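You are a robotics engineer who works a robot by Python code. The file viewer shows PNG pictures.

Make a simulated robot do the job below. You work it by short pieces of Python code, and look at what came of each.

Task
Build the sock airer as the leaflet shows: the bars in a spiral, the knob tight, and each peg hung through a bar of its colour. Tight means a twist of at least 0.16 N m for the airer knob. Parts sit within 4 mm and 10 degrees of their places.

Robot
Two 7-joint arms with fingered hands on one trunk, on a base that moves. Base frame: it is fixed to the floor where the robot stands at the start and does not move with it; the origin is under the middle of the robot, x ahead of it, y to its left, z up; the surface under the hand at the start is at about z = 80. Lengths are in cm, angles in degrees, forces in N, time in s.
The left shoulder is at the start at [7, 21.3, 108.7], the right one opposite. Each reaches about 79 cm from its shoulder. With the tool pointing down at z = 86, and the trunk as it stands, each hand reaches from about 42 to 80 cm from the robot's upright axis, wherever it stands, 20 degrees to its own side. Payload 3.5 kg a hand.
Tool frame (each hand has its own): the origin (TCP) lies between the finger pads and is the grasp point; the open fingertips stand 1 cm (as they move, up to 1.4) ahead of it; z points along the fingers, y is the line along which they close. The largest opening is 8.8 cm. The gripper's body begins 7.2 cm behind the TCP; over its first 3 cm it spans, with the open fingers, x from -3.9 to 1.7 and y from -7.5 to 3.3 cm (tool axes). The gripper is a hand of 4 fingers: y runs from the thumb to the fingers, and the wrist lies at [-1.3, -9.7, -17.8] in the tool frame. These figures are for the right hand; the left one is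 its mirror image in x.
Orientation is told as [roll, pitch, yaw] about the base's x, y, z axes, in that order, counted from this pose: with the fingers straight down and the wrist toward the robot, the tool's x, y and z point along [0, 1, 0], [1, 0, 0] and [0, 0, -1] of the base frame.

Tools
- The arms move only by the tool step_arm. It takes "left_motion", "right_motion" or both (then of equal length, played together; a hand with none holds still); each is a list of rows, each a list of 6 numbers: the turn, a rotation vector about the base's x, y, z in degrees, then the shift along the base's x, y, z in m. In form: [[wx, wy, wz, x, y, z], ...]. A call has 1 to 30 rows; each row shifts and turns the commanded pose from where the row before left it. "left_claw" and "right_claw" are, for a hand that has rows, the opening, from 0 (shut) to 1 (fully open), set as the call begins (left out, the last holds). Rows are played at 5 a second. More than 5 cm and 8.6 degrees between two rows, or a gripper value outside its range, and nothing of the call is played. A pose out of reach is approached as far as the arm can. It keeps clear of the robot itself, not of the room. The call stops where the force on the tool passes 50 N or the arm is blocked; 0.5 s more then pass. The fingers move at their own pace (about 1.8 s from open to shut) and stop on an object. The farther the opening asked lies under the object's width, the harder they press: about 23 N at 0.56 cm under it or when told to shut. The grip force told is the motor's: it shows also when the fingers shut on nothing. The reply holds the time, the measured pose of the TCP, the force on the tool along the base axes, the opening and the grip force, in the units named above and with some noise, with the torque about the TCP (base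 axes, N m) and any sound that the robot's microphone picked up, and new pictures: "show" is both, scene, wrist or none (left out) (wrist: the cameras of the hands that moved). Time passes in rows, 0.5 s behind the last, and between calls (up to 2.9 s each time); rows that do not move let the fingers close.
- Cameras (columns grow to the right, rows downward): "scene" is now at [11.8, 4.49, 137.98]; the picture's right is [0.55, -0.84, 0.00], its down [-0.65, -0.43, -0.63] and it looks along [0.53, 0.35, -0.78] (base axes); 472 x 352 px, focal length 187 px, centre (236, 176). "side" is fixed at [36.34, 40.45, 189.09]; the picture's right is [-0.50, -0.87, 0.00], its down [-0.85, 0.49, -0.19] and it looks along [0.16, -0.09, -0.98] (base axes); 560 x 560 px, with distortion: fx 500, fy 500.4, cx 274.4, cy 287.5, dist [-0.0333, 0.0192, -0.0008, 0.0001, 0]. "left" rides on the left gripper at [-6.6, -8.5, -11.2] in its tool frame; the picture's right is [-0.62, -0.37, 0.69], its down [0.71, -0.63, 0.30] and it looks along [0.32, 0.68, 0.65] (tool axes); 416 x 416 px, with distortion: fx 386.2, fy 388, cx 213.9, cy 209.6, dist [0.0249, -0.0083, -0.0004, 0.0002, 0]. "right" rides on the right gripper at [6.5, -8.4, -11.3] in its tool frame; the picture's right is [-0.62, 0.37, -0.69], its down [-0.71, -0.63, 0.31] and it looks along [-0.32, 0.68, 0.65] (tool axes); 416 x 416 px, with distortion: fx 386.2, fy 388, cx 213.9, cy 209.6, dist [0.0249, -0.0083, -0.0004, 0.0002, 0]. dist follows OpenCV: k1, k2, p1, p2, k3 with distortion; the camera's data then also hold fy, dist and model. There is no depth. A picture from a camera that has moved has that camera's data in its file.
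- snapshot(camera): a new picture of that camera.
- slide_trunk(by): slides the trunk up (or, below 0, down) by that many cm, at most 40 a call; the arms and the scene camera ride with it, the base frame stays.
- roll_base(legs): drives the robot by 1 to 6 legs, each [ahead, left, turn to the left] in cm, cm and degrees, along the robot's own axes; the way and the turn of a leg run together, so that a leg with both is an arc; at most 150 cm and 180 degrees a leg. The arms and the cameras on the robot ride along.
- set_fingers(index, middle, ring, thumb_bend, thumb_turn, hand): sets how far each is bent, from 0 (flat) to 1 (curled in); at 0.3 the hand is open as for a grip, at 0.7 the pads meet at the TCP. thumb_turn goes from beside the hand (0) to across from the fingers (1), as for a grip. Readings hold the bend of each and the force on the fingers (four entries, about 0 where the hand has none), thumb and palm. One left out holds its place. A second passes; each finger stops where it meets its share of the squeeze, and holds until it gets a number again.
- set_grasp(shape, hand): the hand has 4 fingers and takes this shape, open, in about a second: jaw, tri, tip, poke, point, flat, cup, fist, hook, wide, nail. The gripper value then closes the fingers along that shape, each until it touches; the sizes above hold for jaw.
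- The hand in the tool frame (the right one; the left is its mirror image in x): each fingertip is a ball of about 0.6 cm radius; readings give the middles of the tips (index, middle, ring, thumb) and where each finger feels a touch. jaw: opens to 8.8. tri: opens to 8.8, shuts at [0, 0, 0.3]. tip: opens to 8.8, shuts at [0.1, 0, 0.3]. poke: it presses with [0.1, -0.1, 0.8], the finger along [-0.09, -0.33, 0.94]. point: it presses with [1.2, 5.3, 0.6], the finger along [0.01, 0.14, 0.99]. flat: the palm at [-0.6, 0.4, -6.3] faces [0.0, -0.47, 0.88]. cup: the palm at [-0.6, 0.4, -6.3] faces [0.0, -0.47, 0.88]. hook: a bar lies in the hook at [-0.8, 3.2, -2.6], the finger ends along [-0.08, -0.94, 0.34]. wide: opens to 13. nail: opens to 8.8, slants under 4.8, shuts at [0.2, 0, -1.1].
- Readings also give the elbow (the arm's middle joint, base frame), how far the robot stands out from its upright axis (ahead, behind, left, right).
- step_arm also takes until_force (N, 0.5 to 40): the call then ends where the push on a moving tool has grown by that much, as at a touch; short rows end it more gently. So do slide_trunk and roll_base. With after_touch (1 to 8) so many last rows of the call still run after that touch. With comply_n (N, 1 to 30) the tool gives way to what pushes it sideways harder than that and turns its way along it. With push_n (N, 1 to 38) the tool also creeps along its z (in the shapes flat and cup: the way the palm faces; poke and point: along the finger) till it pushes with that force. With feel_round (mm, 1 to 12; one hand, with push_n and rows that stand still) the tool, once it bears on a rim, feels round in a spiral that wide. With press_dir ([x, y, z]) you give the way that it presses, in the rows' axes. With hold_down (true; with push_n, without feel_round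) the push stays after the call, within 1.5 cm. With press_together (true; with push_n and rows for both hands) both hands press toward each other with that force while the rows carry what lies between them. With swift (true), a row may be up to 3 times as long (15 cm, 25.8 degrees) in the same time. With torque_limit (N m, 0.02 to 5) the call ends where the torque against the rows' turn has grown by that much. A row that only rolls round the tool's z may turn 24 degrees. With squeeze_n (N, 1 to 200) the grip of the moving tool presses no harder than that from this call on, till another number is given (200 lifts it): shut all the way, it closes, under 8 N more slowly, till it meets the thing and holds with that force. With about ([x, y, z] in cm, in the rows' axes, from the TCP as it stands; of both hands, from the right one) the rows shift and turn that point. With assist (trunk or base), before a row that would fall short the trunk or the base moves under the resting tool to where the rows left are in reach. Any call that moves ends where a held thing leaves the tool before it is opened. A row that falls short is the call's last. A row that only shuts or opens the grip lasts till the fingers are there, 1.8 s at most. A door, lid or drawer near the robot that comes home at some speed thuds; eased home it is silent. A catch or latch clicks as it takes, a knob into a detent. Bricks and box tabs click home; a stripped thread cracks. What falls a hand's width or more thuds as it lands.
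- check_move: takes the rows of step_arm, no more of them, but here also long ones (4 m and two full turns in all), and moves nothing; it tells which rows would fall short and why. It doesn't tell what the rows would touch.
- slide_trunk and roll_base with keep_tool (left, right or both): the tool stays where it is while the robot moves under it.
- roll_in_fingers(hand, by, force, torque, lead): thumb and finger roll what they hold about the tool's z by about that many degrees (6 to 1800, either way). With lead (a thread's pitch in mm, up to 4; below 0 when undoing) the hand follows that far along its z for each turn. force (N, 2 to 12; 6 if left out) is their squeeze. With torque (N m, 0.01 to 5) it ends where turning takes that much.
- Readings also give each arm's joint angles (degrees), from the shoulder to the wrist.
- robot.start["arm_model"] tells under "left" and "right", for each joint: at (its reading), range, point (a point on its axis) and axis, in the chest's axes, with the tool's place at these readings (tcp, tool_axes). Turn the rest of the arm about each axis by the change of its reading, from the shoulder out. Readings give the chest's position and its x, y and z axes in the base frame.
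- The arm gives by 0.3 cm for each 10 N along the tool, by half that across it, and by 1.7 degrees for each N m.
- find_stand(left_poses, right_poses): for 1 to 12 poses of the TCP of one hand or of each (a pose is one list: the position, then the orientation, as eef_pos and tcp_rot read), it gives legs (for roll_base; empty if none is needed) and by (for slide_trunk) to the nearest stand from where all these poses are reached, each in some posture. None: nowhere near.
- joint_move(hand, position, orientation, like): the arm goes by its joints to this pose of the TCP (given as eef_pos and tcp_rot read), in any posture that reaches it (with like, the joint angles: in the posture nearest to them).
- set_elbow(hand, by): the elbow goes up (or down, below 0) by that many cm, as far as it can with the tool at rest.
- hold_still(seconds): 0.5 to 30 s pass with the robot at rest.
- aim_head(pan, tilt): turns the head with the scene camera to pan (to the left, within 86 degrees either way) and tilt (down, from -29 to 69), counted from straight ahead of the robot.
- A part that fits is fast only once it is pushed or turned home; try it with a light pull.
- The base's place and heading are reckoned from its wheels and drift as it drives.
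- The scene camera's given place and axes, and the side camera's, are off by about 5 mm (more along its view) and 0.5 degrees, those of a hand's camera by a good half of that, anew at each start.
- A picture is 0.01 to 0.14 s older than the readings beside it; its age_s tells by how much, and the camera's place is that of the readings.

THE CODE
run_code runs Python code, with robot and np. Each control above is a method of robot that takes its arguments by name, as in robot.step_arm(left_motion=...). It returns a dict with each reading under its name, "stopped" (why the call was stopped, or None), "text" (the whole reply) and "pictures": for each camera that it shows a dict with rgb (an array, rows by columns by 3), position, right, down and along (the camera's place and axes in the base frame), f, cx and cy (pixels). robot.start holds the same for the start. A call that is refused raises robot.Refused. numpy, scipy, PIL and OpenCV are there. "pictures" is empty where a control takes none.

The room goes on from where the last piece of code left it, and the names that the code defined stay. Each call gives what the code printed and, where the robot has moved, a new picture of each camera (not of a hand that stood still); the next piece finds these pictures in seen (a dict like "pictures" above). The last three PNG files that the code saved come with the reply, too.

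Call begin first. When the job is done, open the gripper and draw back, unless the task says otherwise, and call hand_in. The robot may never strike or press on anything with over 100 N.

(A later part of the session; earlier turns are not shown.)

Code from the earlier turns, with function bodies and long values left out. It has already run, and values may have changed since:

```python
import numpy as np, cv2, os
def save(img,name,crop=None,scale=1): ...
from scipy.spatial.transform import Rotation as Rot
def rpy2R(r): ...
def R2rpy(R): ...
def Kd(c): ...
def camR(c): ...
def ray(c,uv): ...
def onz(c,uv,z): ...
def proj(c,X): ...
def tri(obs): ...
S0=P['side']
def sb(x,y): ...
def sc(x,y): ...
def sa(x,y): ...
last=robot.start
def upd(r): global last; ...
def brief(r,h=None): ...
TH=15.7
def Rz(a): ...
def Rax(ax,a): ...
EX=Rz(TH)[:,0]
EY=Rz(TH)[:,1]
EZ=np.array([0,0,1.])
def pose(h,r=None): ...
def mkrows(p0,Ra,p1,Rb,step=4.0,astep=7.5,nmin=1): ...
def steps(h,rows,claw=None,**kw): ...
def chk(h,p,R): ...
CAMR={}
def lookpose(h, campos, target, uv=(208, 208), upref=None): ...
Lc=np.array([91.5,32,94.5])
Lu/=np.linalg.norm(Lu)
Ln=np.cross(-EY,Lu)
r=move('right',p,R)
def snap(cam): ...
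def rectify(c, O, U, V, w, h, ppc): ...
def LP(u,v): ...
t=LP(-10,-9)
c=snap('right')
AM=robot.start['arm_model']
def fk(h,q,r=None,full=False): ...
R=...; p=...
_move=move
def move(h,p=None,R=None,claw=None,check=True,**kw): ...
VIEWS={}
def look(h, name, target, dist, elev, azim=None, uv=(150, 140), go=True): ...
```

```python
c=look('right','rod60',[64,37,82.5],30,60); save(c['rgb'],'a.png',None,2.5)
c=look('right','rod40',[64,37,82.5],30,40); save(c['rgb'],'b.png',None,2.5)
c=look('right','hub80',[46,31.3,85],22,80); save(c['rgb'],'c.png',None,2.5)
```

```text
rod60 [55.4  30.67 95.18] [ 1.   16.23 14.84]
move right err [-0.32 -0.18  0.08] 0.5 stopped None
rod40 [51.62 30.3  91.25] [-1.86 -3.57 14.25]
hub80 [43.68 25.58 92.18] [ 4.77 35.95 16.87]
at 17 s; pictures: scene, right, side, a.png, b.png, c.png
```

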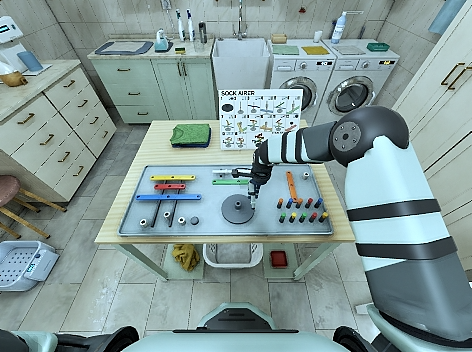

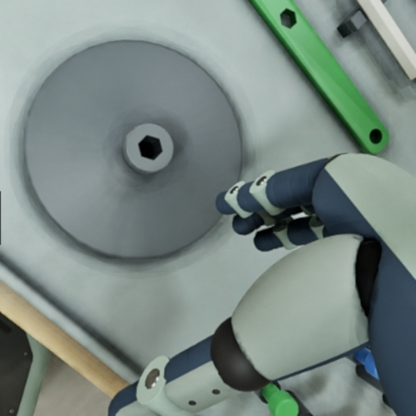

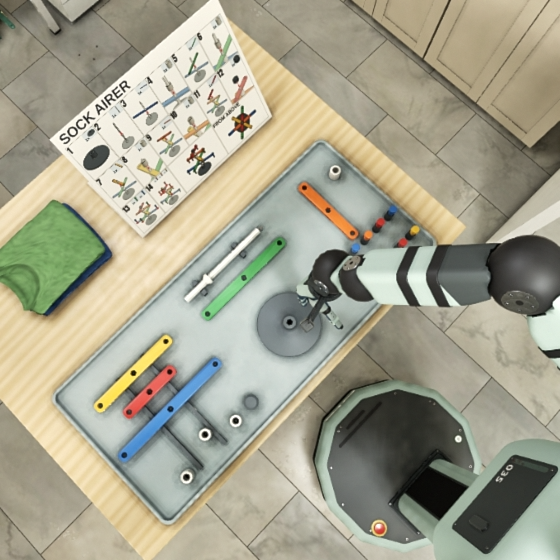

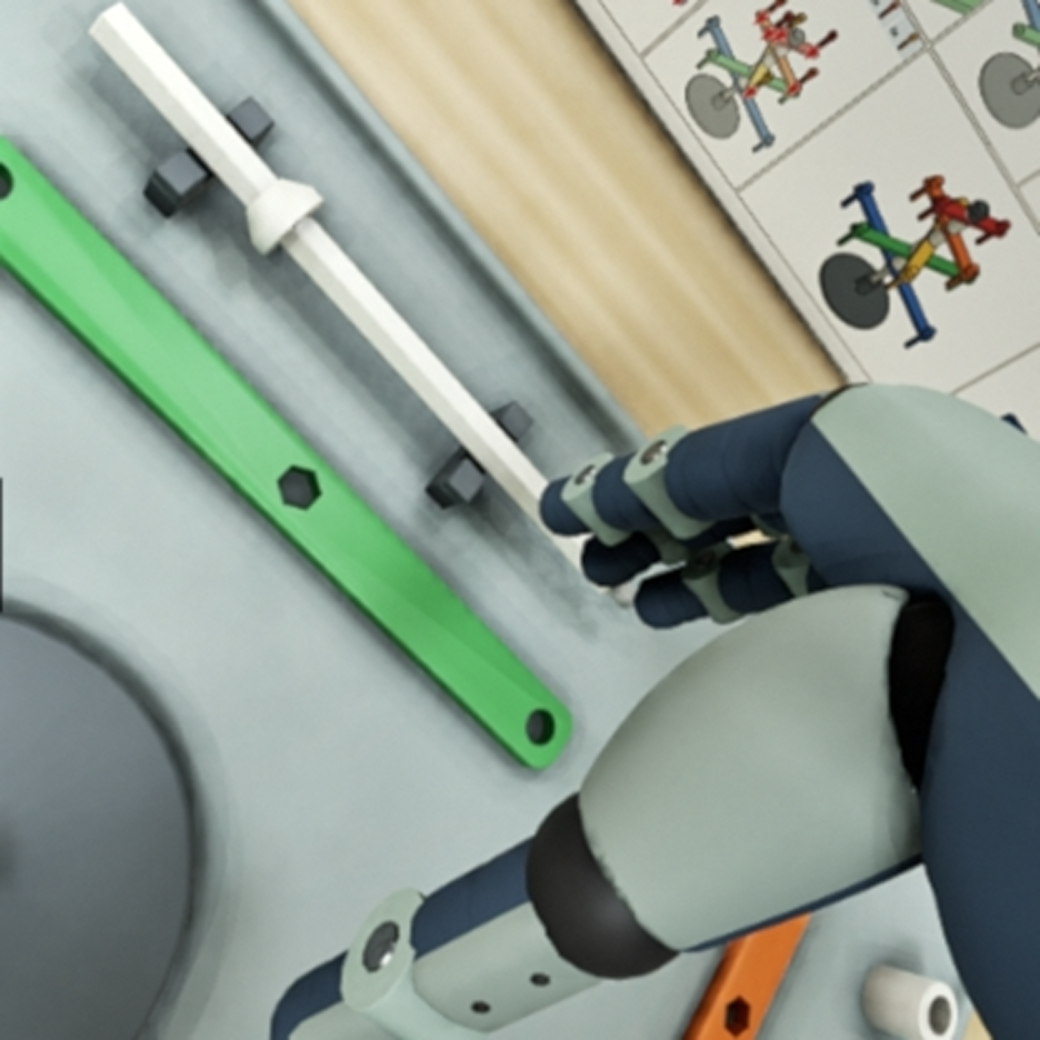

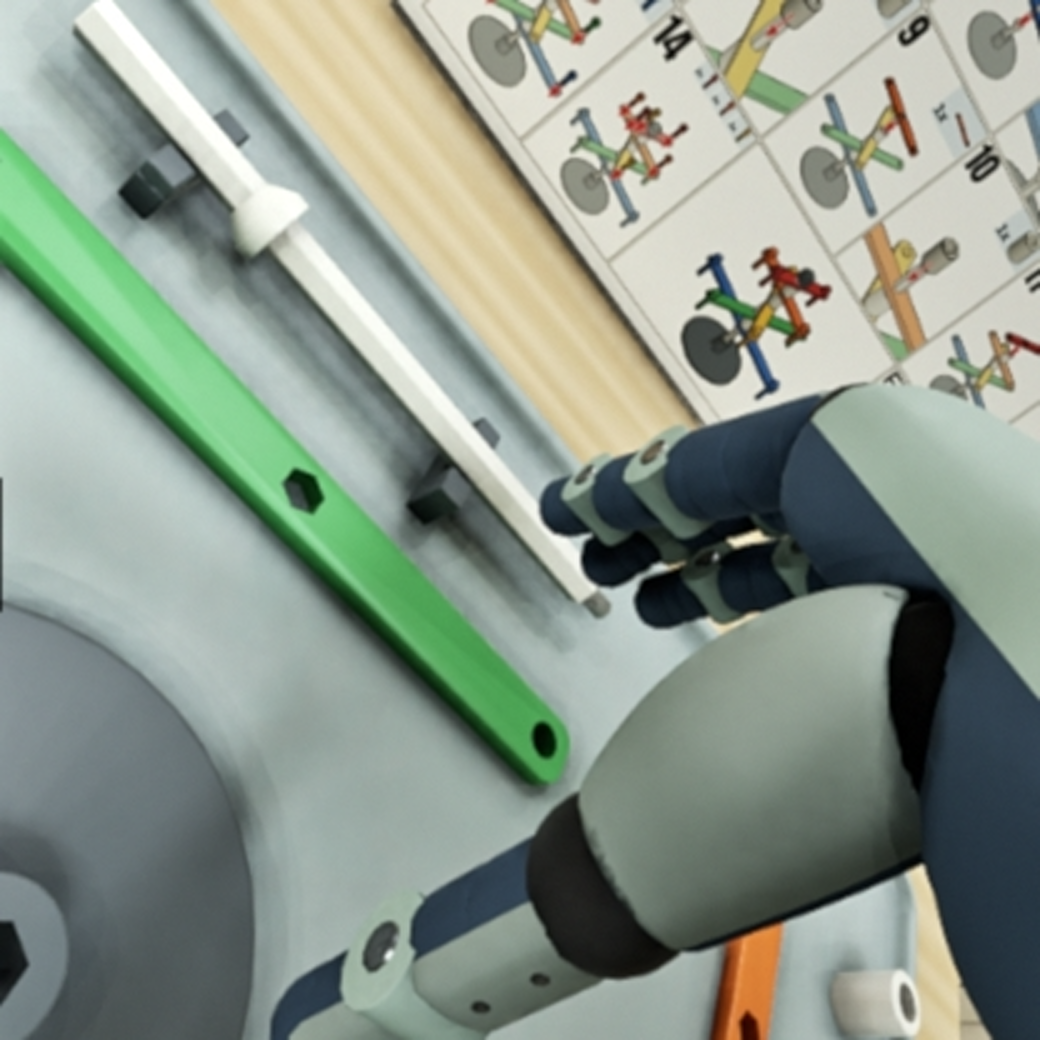

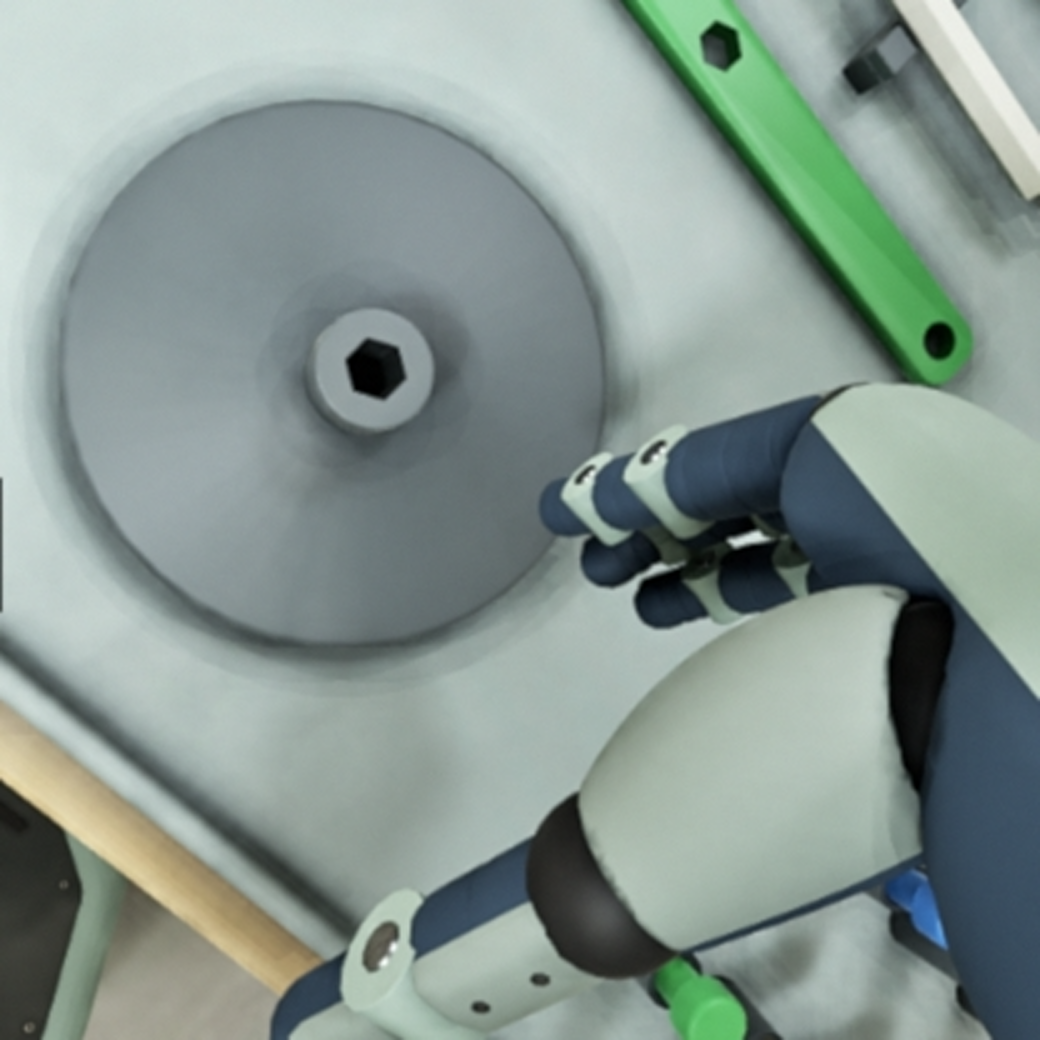

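```python
r=robot.snapshot(camera='right'); print(r.keys(), r['text'])
A=[]
for i in range(8):
    r=robot.snapshot(camera='right'); c=r['pictures']['right']; A.append(np.r_[c['position'],c['along']*100,c['right']*100])
print(np.array(A))
A=[]
for i in range(8):
    r=upd(robot.hold_still(seconds=0.5)); A.append(np.r_[r['right_eef_pos'],r['right_tcp_rot'],r['right_force'],r['right_ft_torque'],r['chest position']])
print(np.array(A)); print(r['text'])
```

```text
dict_keys(['stopped', 'text', 'taken', 'pictures']) taken
[[ 42.39  30.77 106.83  22.8  -20.97 -95.08  83.93 -45.27  30.11]
 [ 42.39  30.77 106.83  22.8  -20.97 -95.08  83.93 -45.27  30.11]
 [ 42.39  30.77 106.83  22.8  -20.97 -95.08  83.93 -45.27  30.11]
 [ 42.39  30.77 106.83  22.8  -20.97 -95.08  83.93 -45.27  30.11]
 [ 42.39  30.77 106.83  22.8  -20.97 -95.08  83.93 -45.27  30.11]
 [ 42.39  30.77 106.83  22.8  -20.97 -95.08  83.93 -45.27  30.11]
 [ 42.39  30.77 106.83  22.8  -20.97 -95.08  83.93 -45.27  30.11]
 [ 42.39  30.77 106.83  22.8  -20.97 -95.08  83.93 -45.27  30.11]]
[[ 43.91  25.49  92.36   4.9   35.6   16.9    0.     0.1   -0.3   -0.01   0.02  -0.02  -4.82  17.89 120.49]
 [ 43.9   25.49  92.36   4.9   35.6   16.9   -0.3    0.     0.2    0.01   0.01   0.01  -4.82  17.89 120.49]
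 [ 43.91  25.49  92.36   4.9   35.6   16.9    0.1    0.9    0.4   -0.01  -0.01   0.01  -4.82  17.89 120.49]
 [ 43.91  25.49  92.36   4.9   35.6   16.9    0.2    0.4    1.    -0.01   0.02   0.01  -4.82  17.89 120.49]
 [ 43.91  25.49  92.36   4.9   35.6   16.9   -0.6   -0.1   -0.8    0.01   0.01   0.01  -4.82  17.89 120.49]
 [ 43.91  25.49  92.36   4.9   35.6   16.9   -0.3   -0.4    0.6    0.    -0.02  -0.01  -4.82  17.89 120.49]
 [ 43.91  25.48  92.36   4.9   35.6   16.9   -0.5    0.2   -0.4    0.    -0.03   0.03  -4.82  17.89 120.49]
 [ 43.91  25.49  92.36   4.9   35.6   16.9   -0.8   -0.7   -0.5    0.     0.01  -0.01  -4.82  17.89 120.49]]
clock: 21.4
left_eef_pos: [11.78, 71.44, 124.87]
left_tcp_rot: [-0.1, 0.1, 15.6]
left_force: [-0.9, 1.3, -0.2]
left_mean force: [-0.21, -0.13, 0.14]
left_ft_torque: [-0.02, 0.01, -0.02]
left_finger_gap: 8.76
left_gripper_force: 0.1
left_shape: jaw
left_bend: [0.3, 0.3, 0.3, 0.3, 0.97]
left_finger forces: [0.0, 0.0, 0.0, 0.0, 0.1, 0.0]
left_fingertips: [[-0.57, 4.88, 0.28], [0.93, 4.99, 0.37], [2.27, 5.0, -0.05], [0.01, -4.96, 0.12]]
left_joint angles: [169.8, 1.1, -84.4, 107.3, -68.9, -38.6, -23.6]
left_elbow: [0.45, 44.6, 149.4]
right_eef_pos: [43.91, 25.49, 92.36]
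right_tcp_rot: [4.9, 35.6, 16.9]
right_force: [-0.8, -0.7, -0.5]
right_mean force: [0.36, -0.01, 0.21]
right_ft_torque: [0.0, 0.01, -0.01]
right_finger_gap: 8.8
right_gripper_force: 0.0
right_shape: jaw
right_bend: [0.3, 0.3, 0.3, 0.3, 0.97]
right_finger forces: [0.0, 0.0, 0.0, 0.2, 0.0, 0.1]
right_fingertips: [[0.53, 4.85, 0.17], [-0.83, 5.01, 0.28], [-2.31, 4.95, 0.0], [0.01, -4.96, 0.09]]
right_joint angles: [120.7, -3.1, 24.9, 85.7, 19.3, -33.0, 5.9]
right_elbow: [32.22, 8.81, 133.48]
trunk travel left (down, up): [-77.0, 7.0]
robot x, y, heading: [-5.08, 17.19, 15.8]
stands out: [56.4, 26.5, 53.2, 26.9]
chest position: [-4.82, 17.89, 120.49]
chest axes: [[0.9631, 0.2692, -0.0026], [-0.2692, 0.9631, -0.0011], [0.0022, 0.0018, 1.0]]
head pan, tilt: [0.0, 49.9]
at 21 s; pictures: scene, side
```

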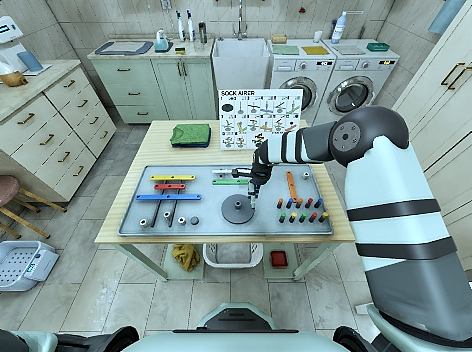

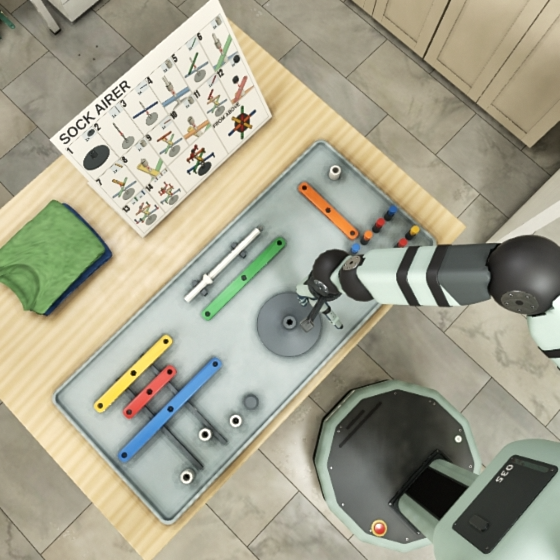

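```python
def snapT(h):
    # picture with the tool pose that belongs to it
    c=dict(snap(h)); c['hand']=h
    return c
HUB=np.array([46,31.3,85.]); 
CAL={'right':[VIEWS['rod60'],VIEWS['rod40'],VIEWS['hub80']],'left':[]}
mid=np.array([52,32,83.])
plan=[(mid,30,75,TH-10,(130,130)),(mid,30,70,TH+25,(130,130)),(mid,30,55,TH+45,(130,130)),(mid,32,45,TH+20,(130,130)),(mid,33,45,TH-20,(130,130)),(mid,30,60,TH-45,(130,130)),(mid,28,75,TH-40,(110,150)),(HUB,24,62,TH-10,(100,250)),(HUB,26,62,TH+10,(250,90)),(HUB,22,70,TH+30,(180,240))]
for i,(t,d,el,az,uv) in enumerate(plan):
    dd=np.array([np.cos(np.radians(el))*np.cos(np.radians(az)),np.cos(np.radians(el))*np.sin(np.radians(az)),-np.sin(np.radians(el))])
    p,R=lookpose('right',t-dd*d,t,uv,upref=rpy2R([0,0,az+10]))
    ck=chk('right',p,R); tips=np.array(ck['right fingertips at the last pose, as now bent (base frame)'])
    print(i,p,R2rpy(R),'ok' if 'every row' in ck['text'] else ck['text'][:150],tips[:,2].min())
    if 'every row' in ck['text'] and tips[:,2].min()>89:
        move('right',p,R,tail=2); CAL['right'].append(snapT('right'))
def montage(ims,nc,name,scale=1):
    ims=list(ims); H=max(i.shape[0] for i in ims);W=max(i.shape[1] for i in ims)
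    nr=-(-len(ims)//nc); M=np.zeros((nr*H,nc*W,3),np.uint8)
    for k,i in enumerate(ims): M[k//nc*H:k//nc*H+i.shape[0],k%nc*W:k%nc*W+i.shape[1]]=i
    save(M,name,None,scale)
montage([c['rgb'] for c in CAL['right']],4,'a.png')
```

```text
0 [47.47 25.38 97.97] [ 0.19 29.93 14.46] ok 95.1
1 [51.09 23.13 97.46] [-0.57 24.97 48.91] ok 94.9
2 [52.42 20.24 95.25] [-2.36 10.07 67.81] ok 94.1
3 [44.63 19.18 94.71] [-3.3   0.11 42.41] ok 94.4
4 [37.4  26.97 95.41] [-3.3   0.11  2.41] ok 95.2
5 [41.22 31.03 96.09] [ -1.82  15.04 -21.9 ] ok 94.5
6 [46.21 28.11 96.17] [  0.42  25.93 -15.26] ok 93.6
7 [44.01 27.9  93.93] [ 6.57  2.03 19.02] ok 93.4
8 [38.47 22.21 93.32] [ 6.78 33.39 37.78] ok 90.2
9 [45.28 28.2  91.02] [16.69 17.84 62.75] ok 88.8
at 37 s; pictures: scene, right, side, a.png
```

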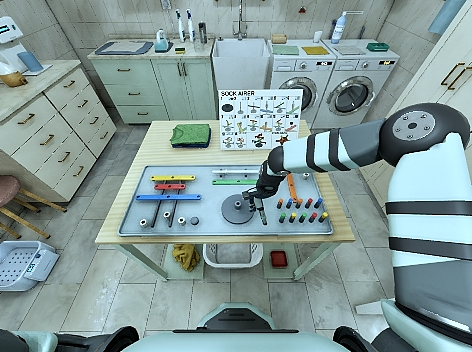

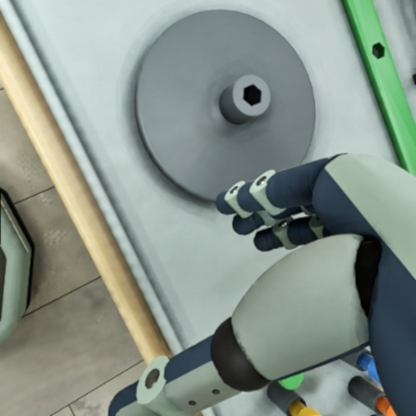

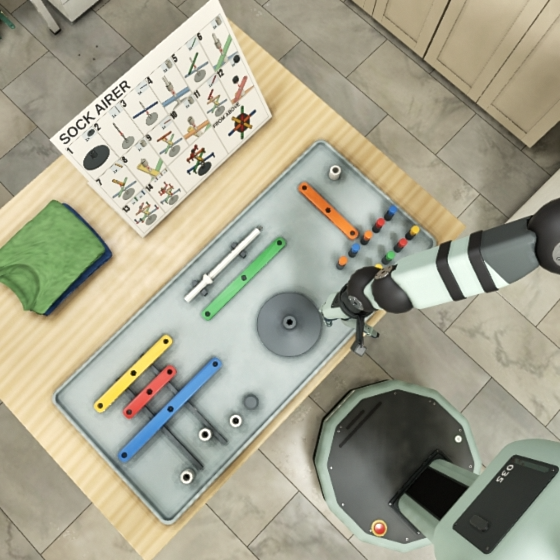

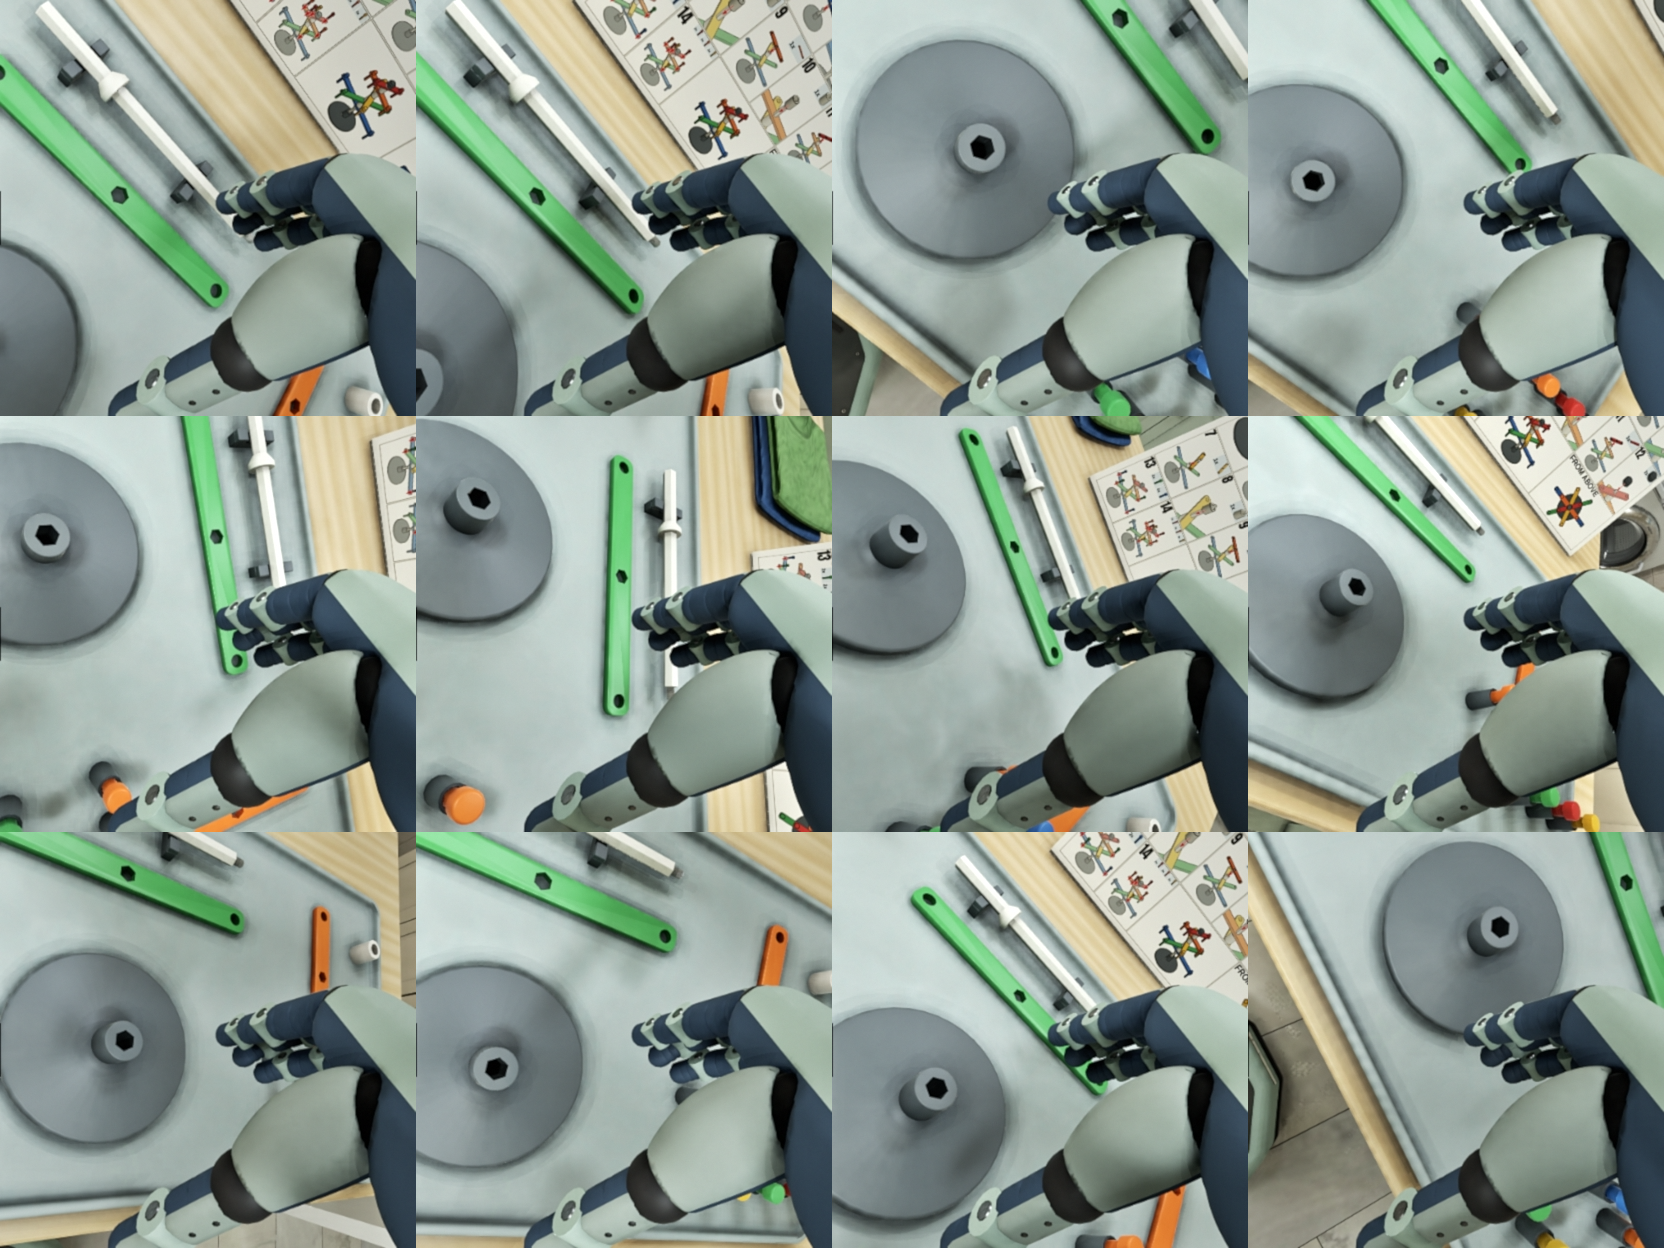

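```python
from scipy.optimize import least_squares
from scipy import ndimage as ndi
def holeblob(c,X,rad=0.65,win=1.6,ppc=40,chan=None,ret=False,U=None,V=None):
    # centre of a dark hole in a plane through X; returns 3D point on that plane, area
    U=-EY if U is None else U; V=EX if V is None else V
    X=np.array(X,float)
    for it in range(3):
        u=proj(c,X)
        if not(8<u[0]<c['rgb'].shape[1]-8 and 8<u[1]<c['rgb'].shape[0]-8): return None
        im=rectify(c,X,U,V,2*win,2*win,ppc).astype(float)
        g=im.max(2) if chan is None else chan(im)
        n=g.shape[0]; yy,xx=np.mgrid[:n,:n]; xx=(xx+.5)/ppc-win; yy=win-(yy+.5)/ppc; rr=np.hypot(xx,yy)
        if it==0:
            gs=ndi.uniform_filter(g,int(rad*ppc*1.1))-ndi.uniform_filter(g,int(rad*ppc*2.9))
            gs[rr>win-0.5]=1e9; k=np.unravel_index(gs.argmin(),gs.shape); X=X+U*xx[k]+V*yy[k]; continue
        lo=np.percentile(g[rr<rad*0.7],70); hi=np.median(g[(rr>rad+0.15)&(rr<rad+0.35)])
        if hi-lo<15: return None
        m=(g<(lo+hi)/2)&(rr<rad+0.3); lab,_=ndi.label(m); l=lab[n//2,n//2]
        if l==0: return None
        m=ndi.binary_fill_holes(lab==l)
        X=X+U*xx[m].mean()+V*yy[m].mean(); area=m.sum()/ppc**2
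    if ret: return X,area,im.astype(np.uint8),m
    return X,area
PT={'hub':([46,31.3,84.8],0.68),'grC':([59.6,34.8,81.4],0.68),'grR':([62.7,24,81.4],0.55),'grL':([56.6,45.5,81.4],0.55)}
def gather(views,PT):
    obs=[];ims=[]
    for i,c in enumerate(views):
        for k,(X,rad) in PT.items():
            o=holeblob(c,X,rad,ret=True)
            if o is None: continue
            a=o[1]/(np.pi*rad**2)
            im=o[2].copy(); e=o[3]^ndi.binary_erosion(o[3]); im[e]=(255,0,255); cv2.putText(im,f'{i}{k} {o[1]:.2f}',(2,12),0,0.45,(255,255,0)); ims.append(im)
            if 0.7<a<1.3: obs.append((i,k,proj(c,o[0])))
    return obs,ims
obsR,ims=gather(CAL['right'],PT); montage(ims,10,'a.png')
for k in PT: print(k,*tri([(CAL['right'][i],uv) for i,kk,uv in obsR if kk==k]))
```

```text
hub [46.12 30.95 85.03] [0.14 0.05 0.17 0.22 0.15 0.11 0.24 0.25 0.13 0.07]
grC [59.9  34.42 81.16] [0.05 0.09 0.12 0.07 0.16 0.14 0.11 0.08 0.24 0.21 0.12 0.1 ]
grR [62.94 23.72 81.19] [0.08 0.1  0.13 0.05 0.2  0.16 0.11 0.06 0.22 0.16]
grL [56.91 45.08 81.27] [0.02 0.02 0.01]
at 37 s; pictures: a.png
```

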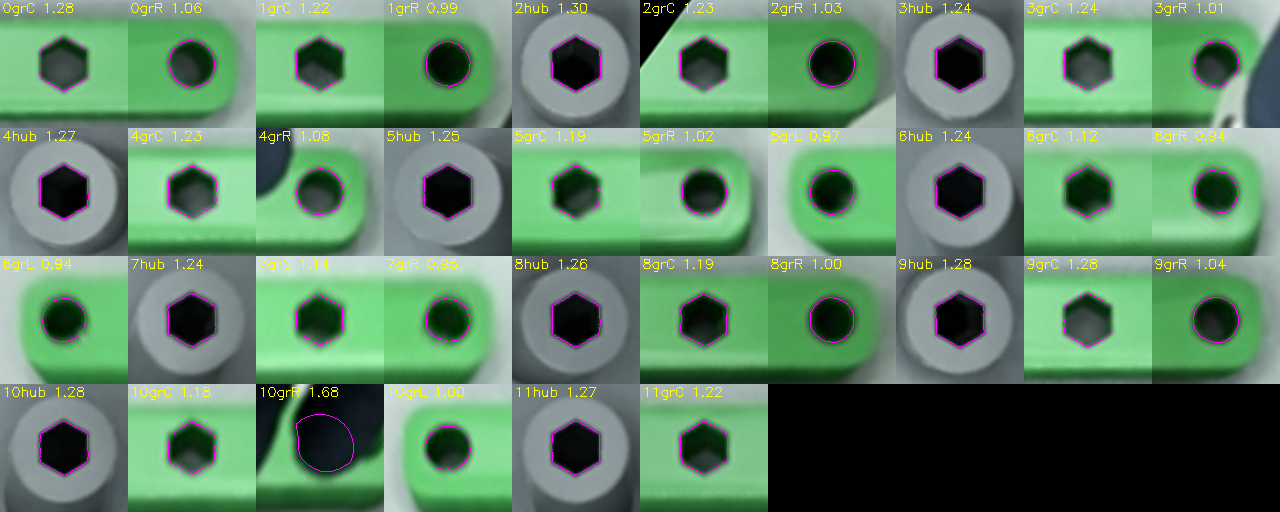

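```python
CORR={'right':np.zeros(6),'left':np.zeros(6)}
def fixcam(c,x):
    R=camR(c); R2=R@Rot.from_rotvec(np.radians(x[:3])).as_matrix(); d=dict(c)
    d['position']=np.array(c['position'])+R@x[3:6]; d['right'],d['down'],d['along']=R2.T
    return d
def bundle(sets,keys,X0,prior=(0.5,0.4)):
    hs=list(sets)
    def res(v):
        out=[]; Xs=v[6*len(hs):].reshape(-1,3)
        for j,h in enumerate(hs):
            views,obs=sets[h]; x=v[6*j:6*j+6]; cs=[fixcam(c,x) for c in views]
            for i,k,uv in obs:
                X=Xs[keys.index(k)]; d=np.linalg.norm(X-cs[i]['position'])
                out+=list((proj(cs[i],X)-uv)*d/386)
        for j in range(len(hs)):
            x=v[6*j:6*j+6]; out+=list(x[:3]/prior[0]*0.03)+list(x[3:]/prior[1]*0.03)
        return np.array(out)
    s=least_squares(res,np.r_[np.zeros(6*len(hs)),np.array(X0).ravel()])
    n=len(s.fun)-6*len(hs); sd=np.sqrt((s.fun[:n]**2).mean()); cov=np.linalg.inv(s.jac.T@s.jac)*sd**2
    return s,sd,np.sqrt(np.diag(cov))
keys=list(PT); s,sd,se=bundle({'right':(CAL['right'],obsR)},keys,[PT[k][0] for k in keys])
print(s.x[:6],se[:6],sd); print(s.x[6:].reshape(-1,3)); print(se[6:].reshape(-1,3))
for (i,k,uv),e in zip(obsR,s.fun[:-6].reshape(-1,2)): print(i,k,e)
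```

```text
[-0.23  0.35  0.03 -0.09 -0.44 -0.27] [0.17 0.16 0.09 0.09 0.09 0.05] 0.05562288041250754
[[46.18 31.25 85.29]
 [59.95 34.67 81.5 ]
 [63.02 23.95 81.48]
 [56.74 45.13 81.76]]
[[0.03 0.03 0.07]
 [0.04 0.03 0.09]
 [0.05 0.04 0.09]
 [0.09 0.1  0.14]]
0 grC [-0.04  0.02]
0 grR [-0.06 -0.03]
1 grC [0.06 0.1 ]
1 grR [0.05 0.06]
2 hub [-0.01 -0.05]
2 grC [ 0.02 -0.07]
2 grR [-0.04 -0.04]
3 hub [-0.04  0.03]
3 grC [-0.02 -0.02]
3 grR [-0.03  0.02]
4 hub [ 0.01 -0.08]
4 grC [-0.01 -0.07]
4 grR [-0.03 -0.08]
5 hub [0.04 0.08]
5 grC [0.04 0.08]
5 grR [0.06 0.1 ]
5 grL [0.02 0.01]
6 hub [0.01 0.03]
6 grC [-0.01  0.02]
6 grR [-0.01  0.03]
6 grL [ 0.05 -0.02]
7 hub [ 0.09 -0.02]
7 grC [ 0.06 -0.03]
7 grR [-0.   -0.05]
8 hub [0.09 0.07]
8 grC [0.12 0.02]
8 grR [0.1  0.03]
9 hub [-0.02 -0.05]
9 grC [-0.01 -0.08]
9 grR [-0.05 -0.06]
10 hub [-0.11  0.02]
10 grC [-0.15 -0.01]
10 grL [-0.06  0.05]
11 hub [-0.03 -0.01]
11 grC [-0.09 -0.  ]
at 37 s; pictures: none, as the robot has not moved
```

```python
CORR['right']=s.x[:6].copy()
def TP(f,l,z): return np.array([HUB[0],HUB[1],0])+EX*f+EY*l+EZ*z
HUB=s.x[6:9].copy()
def toT(X): d=np.array(X)-[HUB[0],HUB[1],0]; return np.array([d@EX,d@EY,d[2]])
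def snapT(h):
    c=dict(snap(h)); c['hand']=h; c['tool']=pose(h); c['q']=last[h+'_joint angles']; c['chest']={k:last[k] for k in('chest axes','chest position')}; c['tips']=last[h+'_fingertips']
    return c
def rel(c): p,R=c['tool']; return R.T@(c['position']-p),Rot.from_matrix(R.T@camR(c)@CAMR[c['hand']].T).as_rotvec(degrees=True)
print(rel(snapT('right')))
move('right',TP(-5,-12,102),[0,0,TH],tail=1);print(rel(snapT('right')))
move('right',TP(-5,-32,105),[0,0,TH],tail=1);print(rel(snapT('right')))
brief(last)
move('left',TP(-8,32,104),[0,0,TH],tail=1); brief(last,'left')
def campose(h,t,d,el,az,uv):
    dd=np.array([np.cos(np.radians(el))*np.cos(np.radians(az)),np.cos(np.radians(el))*np.sin(np.radians(az)),-np.sin(np.radians(el))])
    if h=='left': uv=(416-uv[0],uv[1])
    return lookpose(h,np.array(t)-dd*d,t,uv,upref=rpy2R([0,0,az+(10 if h=='right' else -10)]))
def tryview(h,t,d,el,az,uv=(130,130),zmin=89,store=None):
    p,R=campose(h,t,d,el,az,uv)
    ck=chk(h,p,R); tips=np.array(ck[h+' fingertips at the last pose, as now bent (base frame)'])
    ok='every row' in ck['text'] and tips[:,2].min()>zmin
    print(toT(p),R2rpy(R),'ok' if ok else ck['text'][:150],tips[:,2].min())
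    if ok:
        move(h,p,R,tail=2); c=snapT(h)
        if store is not None: store.append(c)
        return c
t1=np.array([46,63,82.]);t2=np.array([35,54,82.]);t3=np.array([52,40,82.])
for a in [(t1,34,65,TH+10),(t1,33,45,TH+10),(t1,32,60,TH-35),(t2,30,65,TH-30),(t2,30,75,TH+10),(t2,30,55,TH+30),(t3,32,60,TH+30),(t3,32,75,TH),(t3,32,60,TH-30),(t3,33,45,TH-55),(t3,33,45,TH-10),(HUB,25,65,TH-10,(110,230))]:
    tryview('left',*a,store=CAL['left'])
montage([c['rgb'] for c in CAL['left']],4,'a.png')
for c in CAL['left']: print(*rel(c))
```

```text
(array([  6.37,  -8.3 , -11.34]), array([ 0.12,  0.08, -0.03]))
(array([  6.4 ,  -8.3 , -11.25]), array([ 0.13, -0.02, -0.03]))
(array([  6.49,  -8.32, -11.28]), array([0.21, 0.08, 0.12]))
left pos [11.86, 71.16, 125.06] rot [0.1, 0.2, 15.6] F [0.0, 0.0, 0.2] T [0.0, 0.0, 0.01] gap 8.76 gf 0.1 q [169.5, 1.1, -84.3, 107.5, -68.7, -38.2, -23.8]
right pos [49.93, -1.08, 105.11] rot [0.0, 0.3, 16.1] F [-0.2, -0.1, -0.3] T [-0.02, -0.02, 0.0] gap 8.8 gf 0.1 q [158.9, 56.1, 17.6, 120.5, 42.6, 4.8, -39.4]
left pos [29.57, 59.95, 104.03] rot [-0.1, -0.1, 15.7] F [0.0, 0.4, 0.5] T [0.03, 0.01, -0.01] gap 8.78 gf 0.1 q [141.1, -13.6, -49.2, 129.1, -51.9, 11.0, -16.6]
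[-2.06 34.83 99.3 ] [ 0.02 21.24 17.31] ok 97.2
[-6.66 34.   94.22] [ 2.42  1.38 18.33] ok 93.8
[ 3.59 41.28 96.66] [  0.69  16.28 -27.32] ok 94.8
[-8.46 34.04 95.67] [  0.02  21.24 -22.69] ok 93.5
[-10.93  29.88  96.84] [-1.58 31.14 16.29] ok 94.0
[-16.4   25.    94.07] [ 1.31 11.32 37.96] ok 92.7
[-3.73  6.98 96.66] [ 0.69 16.28 37.68] ok 95.0
[ 2.09 12.83 98.78] [-1.58 31.14  6.29] ok 96.1
[ 2.23 17.05 96.66] [  0.69  16.28 -22.32] ok 95.0
[ 4.67 21.95 94.22] [  2.42   1.38 -46.67] ok 94.0
[-5.04 15.19 94.22] [ 2.42  1.38 -1.67] ok 93.8
[-2.43  3.86 94.77] [-7.81  8.98 -7.64] ok 93.6
[ -6.66  -8.36 -11.19] [ 0.18 -0.09  0.  ]
[ -6.4   -8.51 -11.05] [ 0.09 -0.05  0.13]
[ -6.5   -8.49 -11.12] [ 0.14 -0.17 -0.03]
[ -6.45  -8.53 -11.21] [ 0.15 -0.11  0.05]
[ -6.44  -8.28 -11.16] [ 0.17 -0.02  0.03]
[ -6.48  -8.31 -11.21] [-0.14  0.01 -0.01]
[ -6.59  -8.41 -11.33] [ 0.07 -0.06  0.02]
[ -6.56  -8.37 -11.12] [ 0.07 -0.17  0.1 ]
[ -6.5   -8.61 -11.29] [ 0.13 -0.01  0.15]
[ -6.51  -8.66 -11.22] [ 0.17 -0.09  0.04]
[ -6.55  -8.55 -11.23] [ 0.   -0.02  0.17]
[ -6.63  -8.46 -11.1 ] [0.17 0.02 0.04]
at 66 s; pictures: scene, right, left, side, a.png
```

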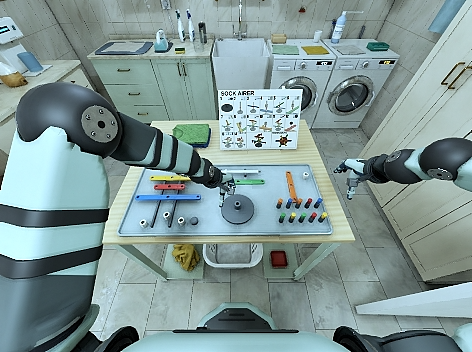

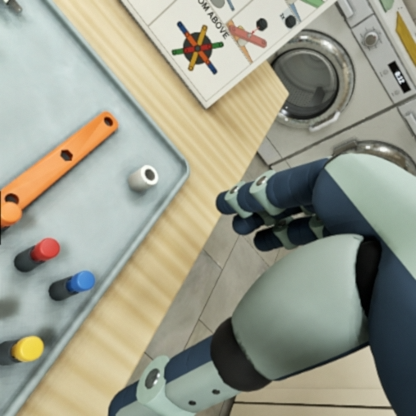

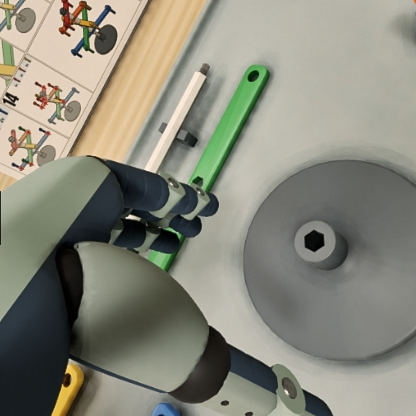

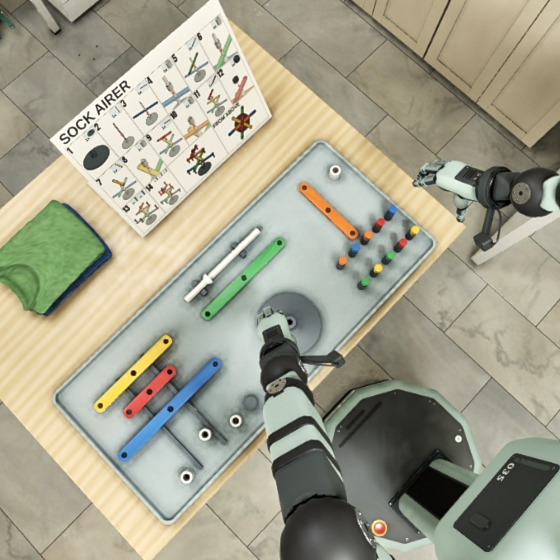

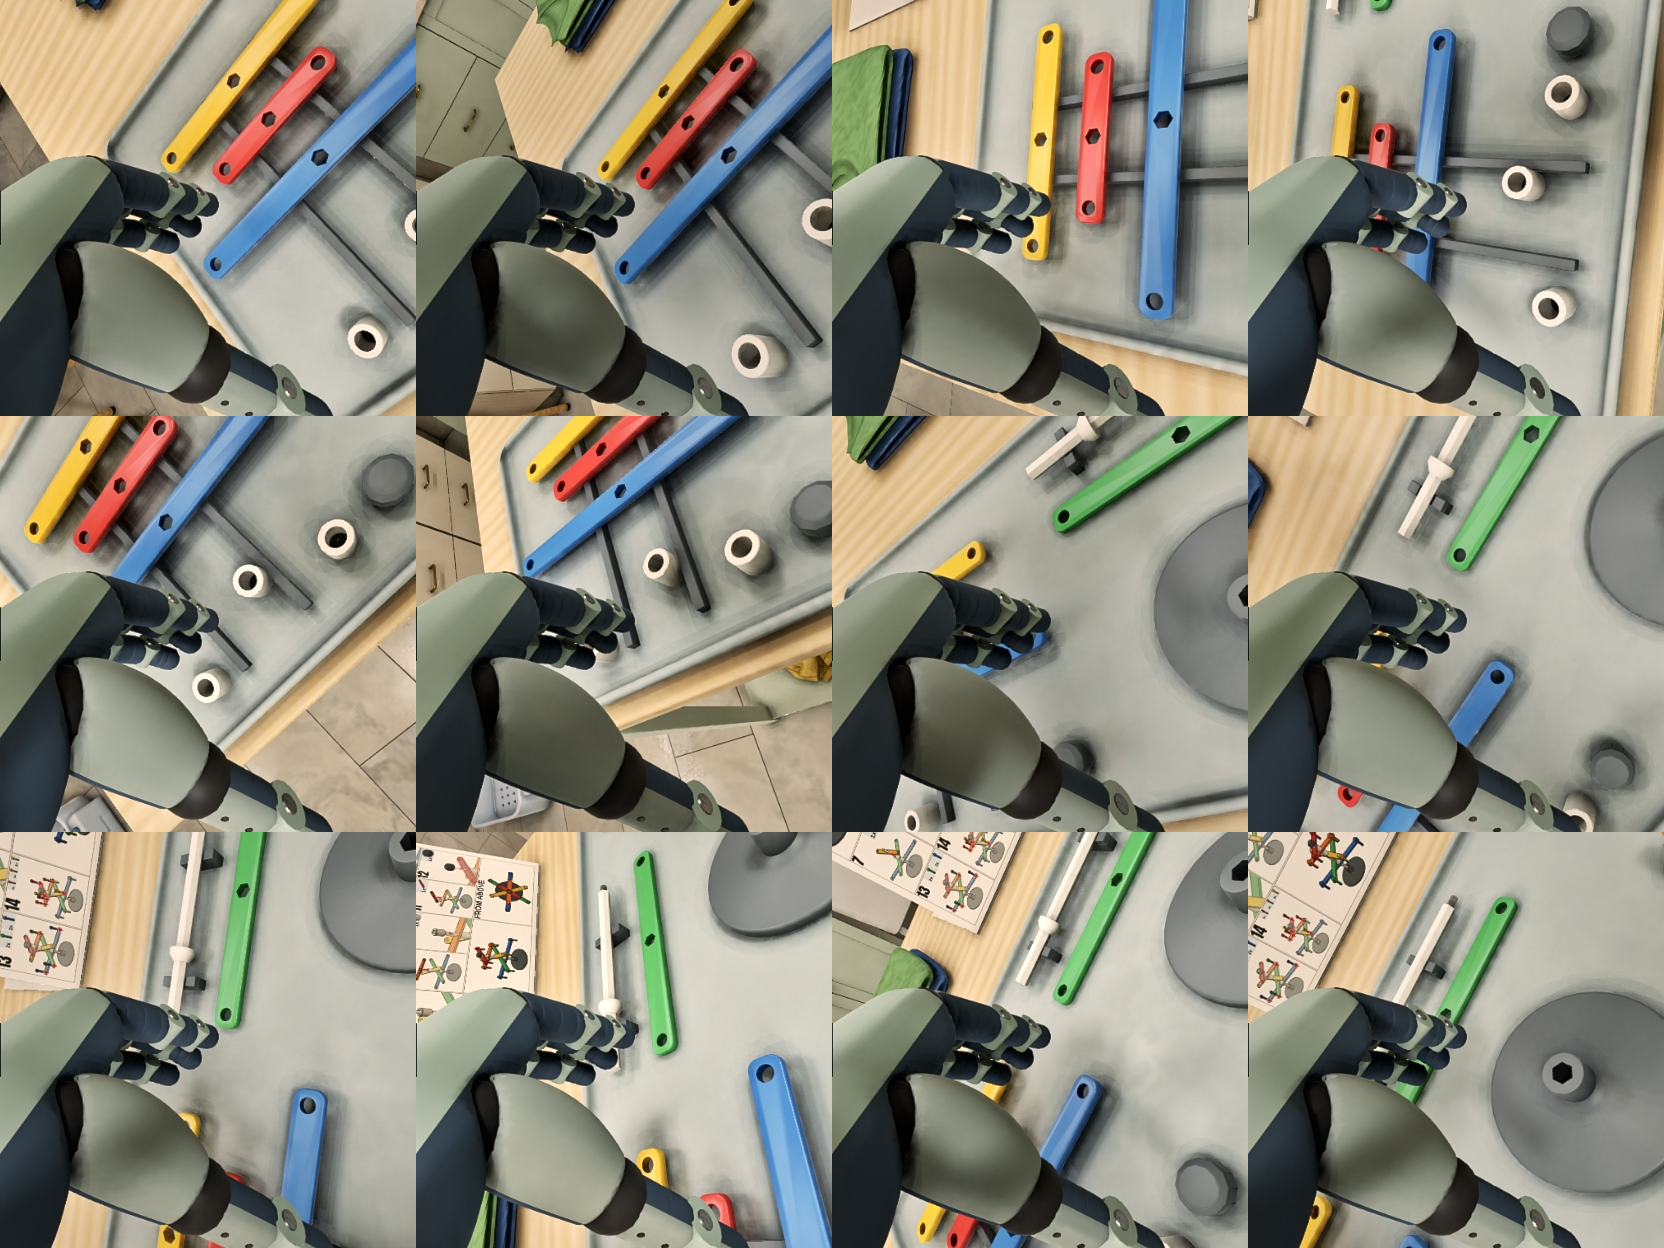

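```python
NOMP={};NOMR={}
M=np.diag([-1,1,1.])
relL=[rel(c) for c in CAL['left']]
NOMP['left']=np.mean([a for a,b in relL],0); NOMR['left']=Rot.from_rotvec(np.mean([b for a,b in relL],0),degrees=True).as_matrix()@CAMR['left']
print(NOMP['left'],NOMR['left'].T)
NOMP['left']=np.array([-6.56,-8.47,-11.19]); NOMP['right']=np.array([6.46,-8.36,-11.27])
NOMR['right']=M@NOMR['left']@M
print(Rot.from_matrix(NOMR['right']@CAMR['right'].T).as_rotvec(degrees=True))
def fused(c):
    if 'tool' not in c: return c
    h=c['hand'];p,R=c['tool']; d=dict(c)
    d['position']=(np.array(c['position'])+p+R@NOMP[h])/2
    Rm=Rot.from_matrix([camR(c),R@NOMR[h]]).mean().as_matrix(); d['right'],d['down'],d['along']=Rm.T
    return d
PTL={'hub':(HUB,0.68),'grC':([59.95,34.67,81.5],0.68),'grR':([63,23.95,81.5],0.57),'grL':([56.8,45.3,81.5],0.57),
'blL':([39.4,74.5,82.3],.57),'blC':([42.94,61.62,82.3],.68),'blR':([46.4,48.9,82.3],.57),
'reL':([46.5,69.6,82.3],.57),'reC':([48.2,63.9,82.3],.68),'reR':([49.9,58.1,82.3],.57),
'yeL':([50.7,74.2,82.3],.57),'yeC':([53.2,65,82.3],.68),'yeR':([55.8,55.9,82.3],.57),
'sp1':([29.45,65.05,83.1],.72),'sp2':([34.9,57.8,83.1],.72),'sp3':(onz(S0,(235.5,421),83.1),.72)}
VL=[fused(c) for c in CAL['left']]
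obsL,ims=gather(VL,PTL); montage(ims,12,'a.png')
for k in PTL:
    o=[(VL[i],uv) for i,kk,uv in obsL if kk==k]
    if len(o)>1: print(k,*tri(o))
```

```text
[ -6.52  -8.46 -11.18] [[-0.62 -0.37  0.69]
 [ 0.71 -0.63  0.3 ]
 [ 0.32  0.68  0.65]]
[ 0.12  0.01 -0.02]
grC [59.74 34.74 80.76] [0.1  0.21 0.11 0.19 0.05]
grR [62.96 23.92 80.86] [0.08 0.08]
grL [56.59 45.69 80.77] [0.11 0.17 0.11 0.15 0.04]
blL [38.89 74.38 82.06] [0.19 0.15 0.14 0.15]
blC [42.45 61.71 82.11] [0.13 0.15 0.15 0.09 0.21 0.11]
blR [45.91 49.33 82.23] [0.08 0.19 0.09 0.18 0.09]
reL [45.93 69.13 82.59] [0.25 0.11 0.58 1.18 0.23 0.14 0.1  0.23]
reC [47.74 63.74 82.38] [0.24 0.06 0.4  0.79 0.22 0.13]
reR [49.38 58.38 82.15] [0.15 0.18 0.08 0.15]
yeL [50.28 74.3  82.18] [0.1  0.19 0.15 0.07 0.23 0.18]
yeC [52.86 65.19 82.19] [0.09 0.2  0.15 0.03 0.07]
yeR [55.81 56.12 81.8 ] [0.07 0.19 0.32 0.6  0.25]
sp1 [28.6  64.99 83.08] [0.11 0.27 0.14 0.12 0.46 0.17]
sp2 [34.44 57.86 82.49] [0.11 0.19 0.17]
sp3 [33.7  50.87 82.49] [0.12 0.2  0.15]
at 66 s; pictures: a.png
```

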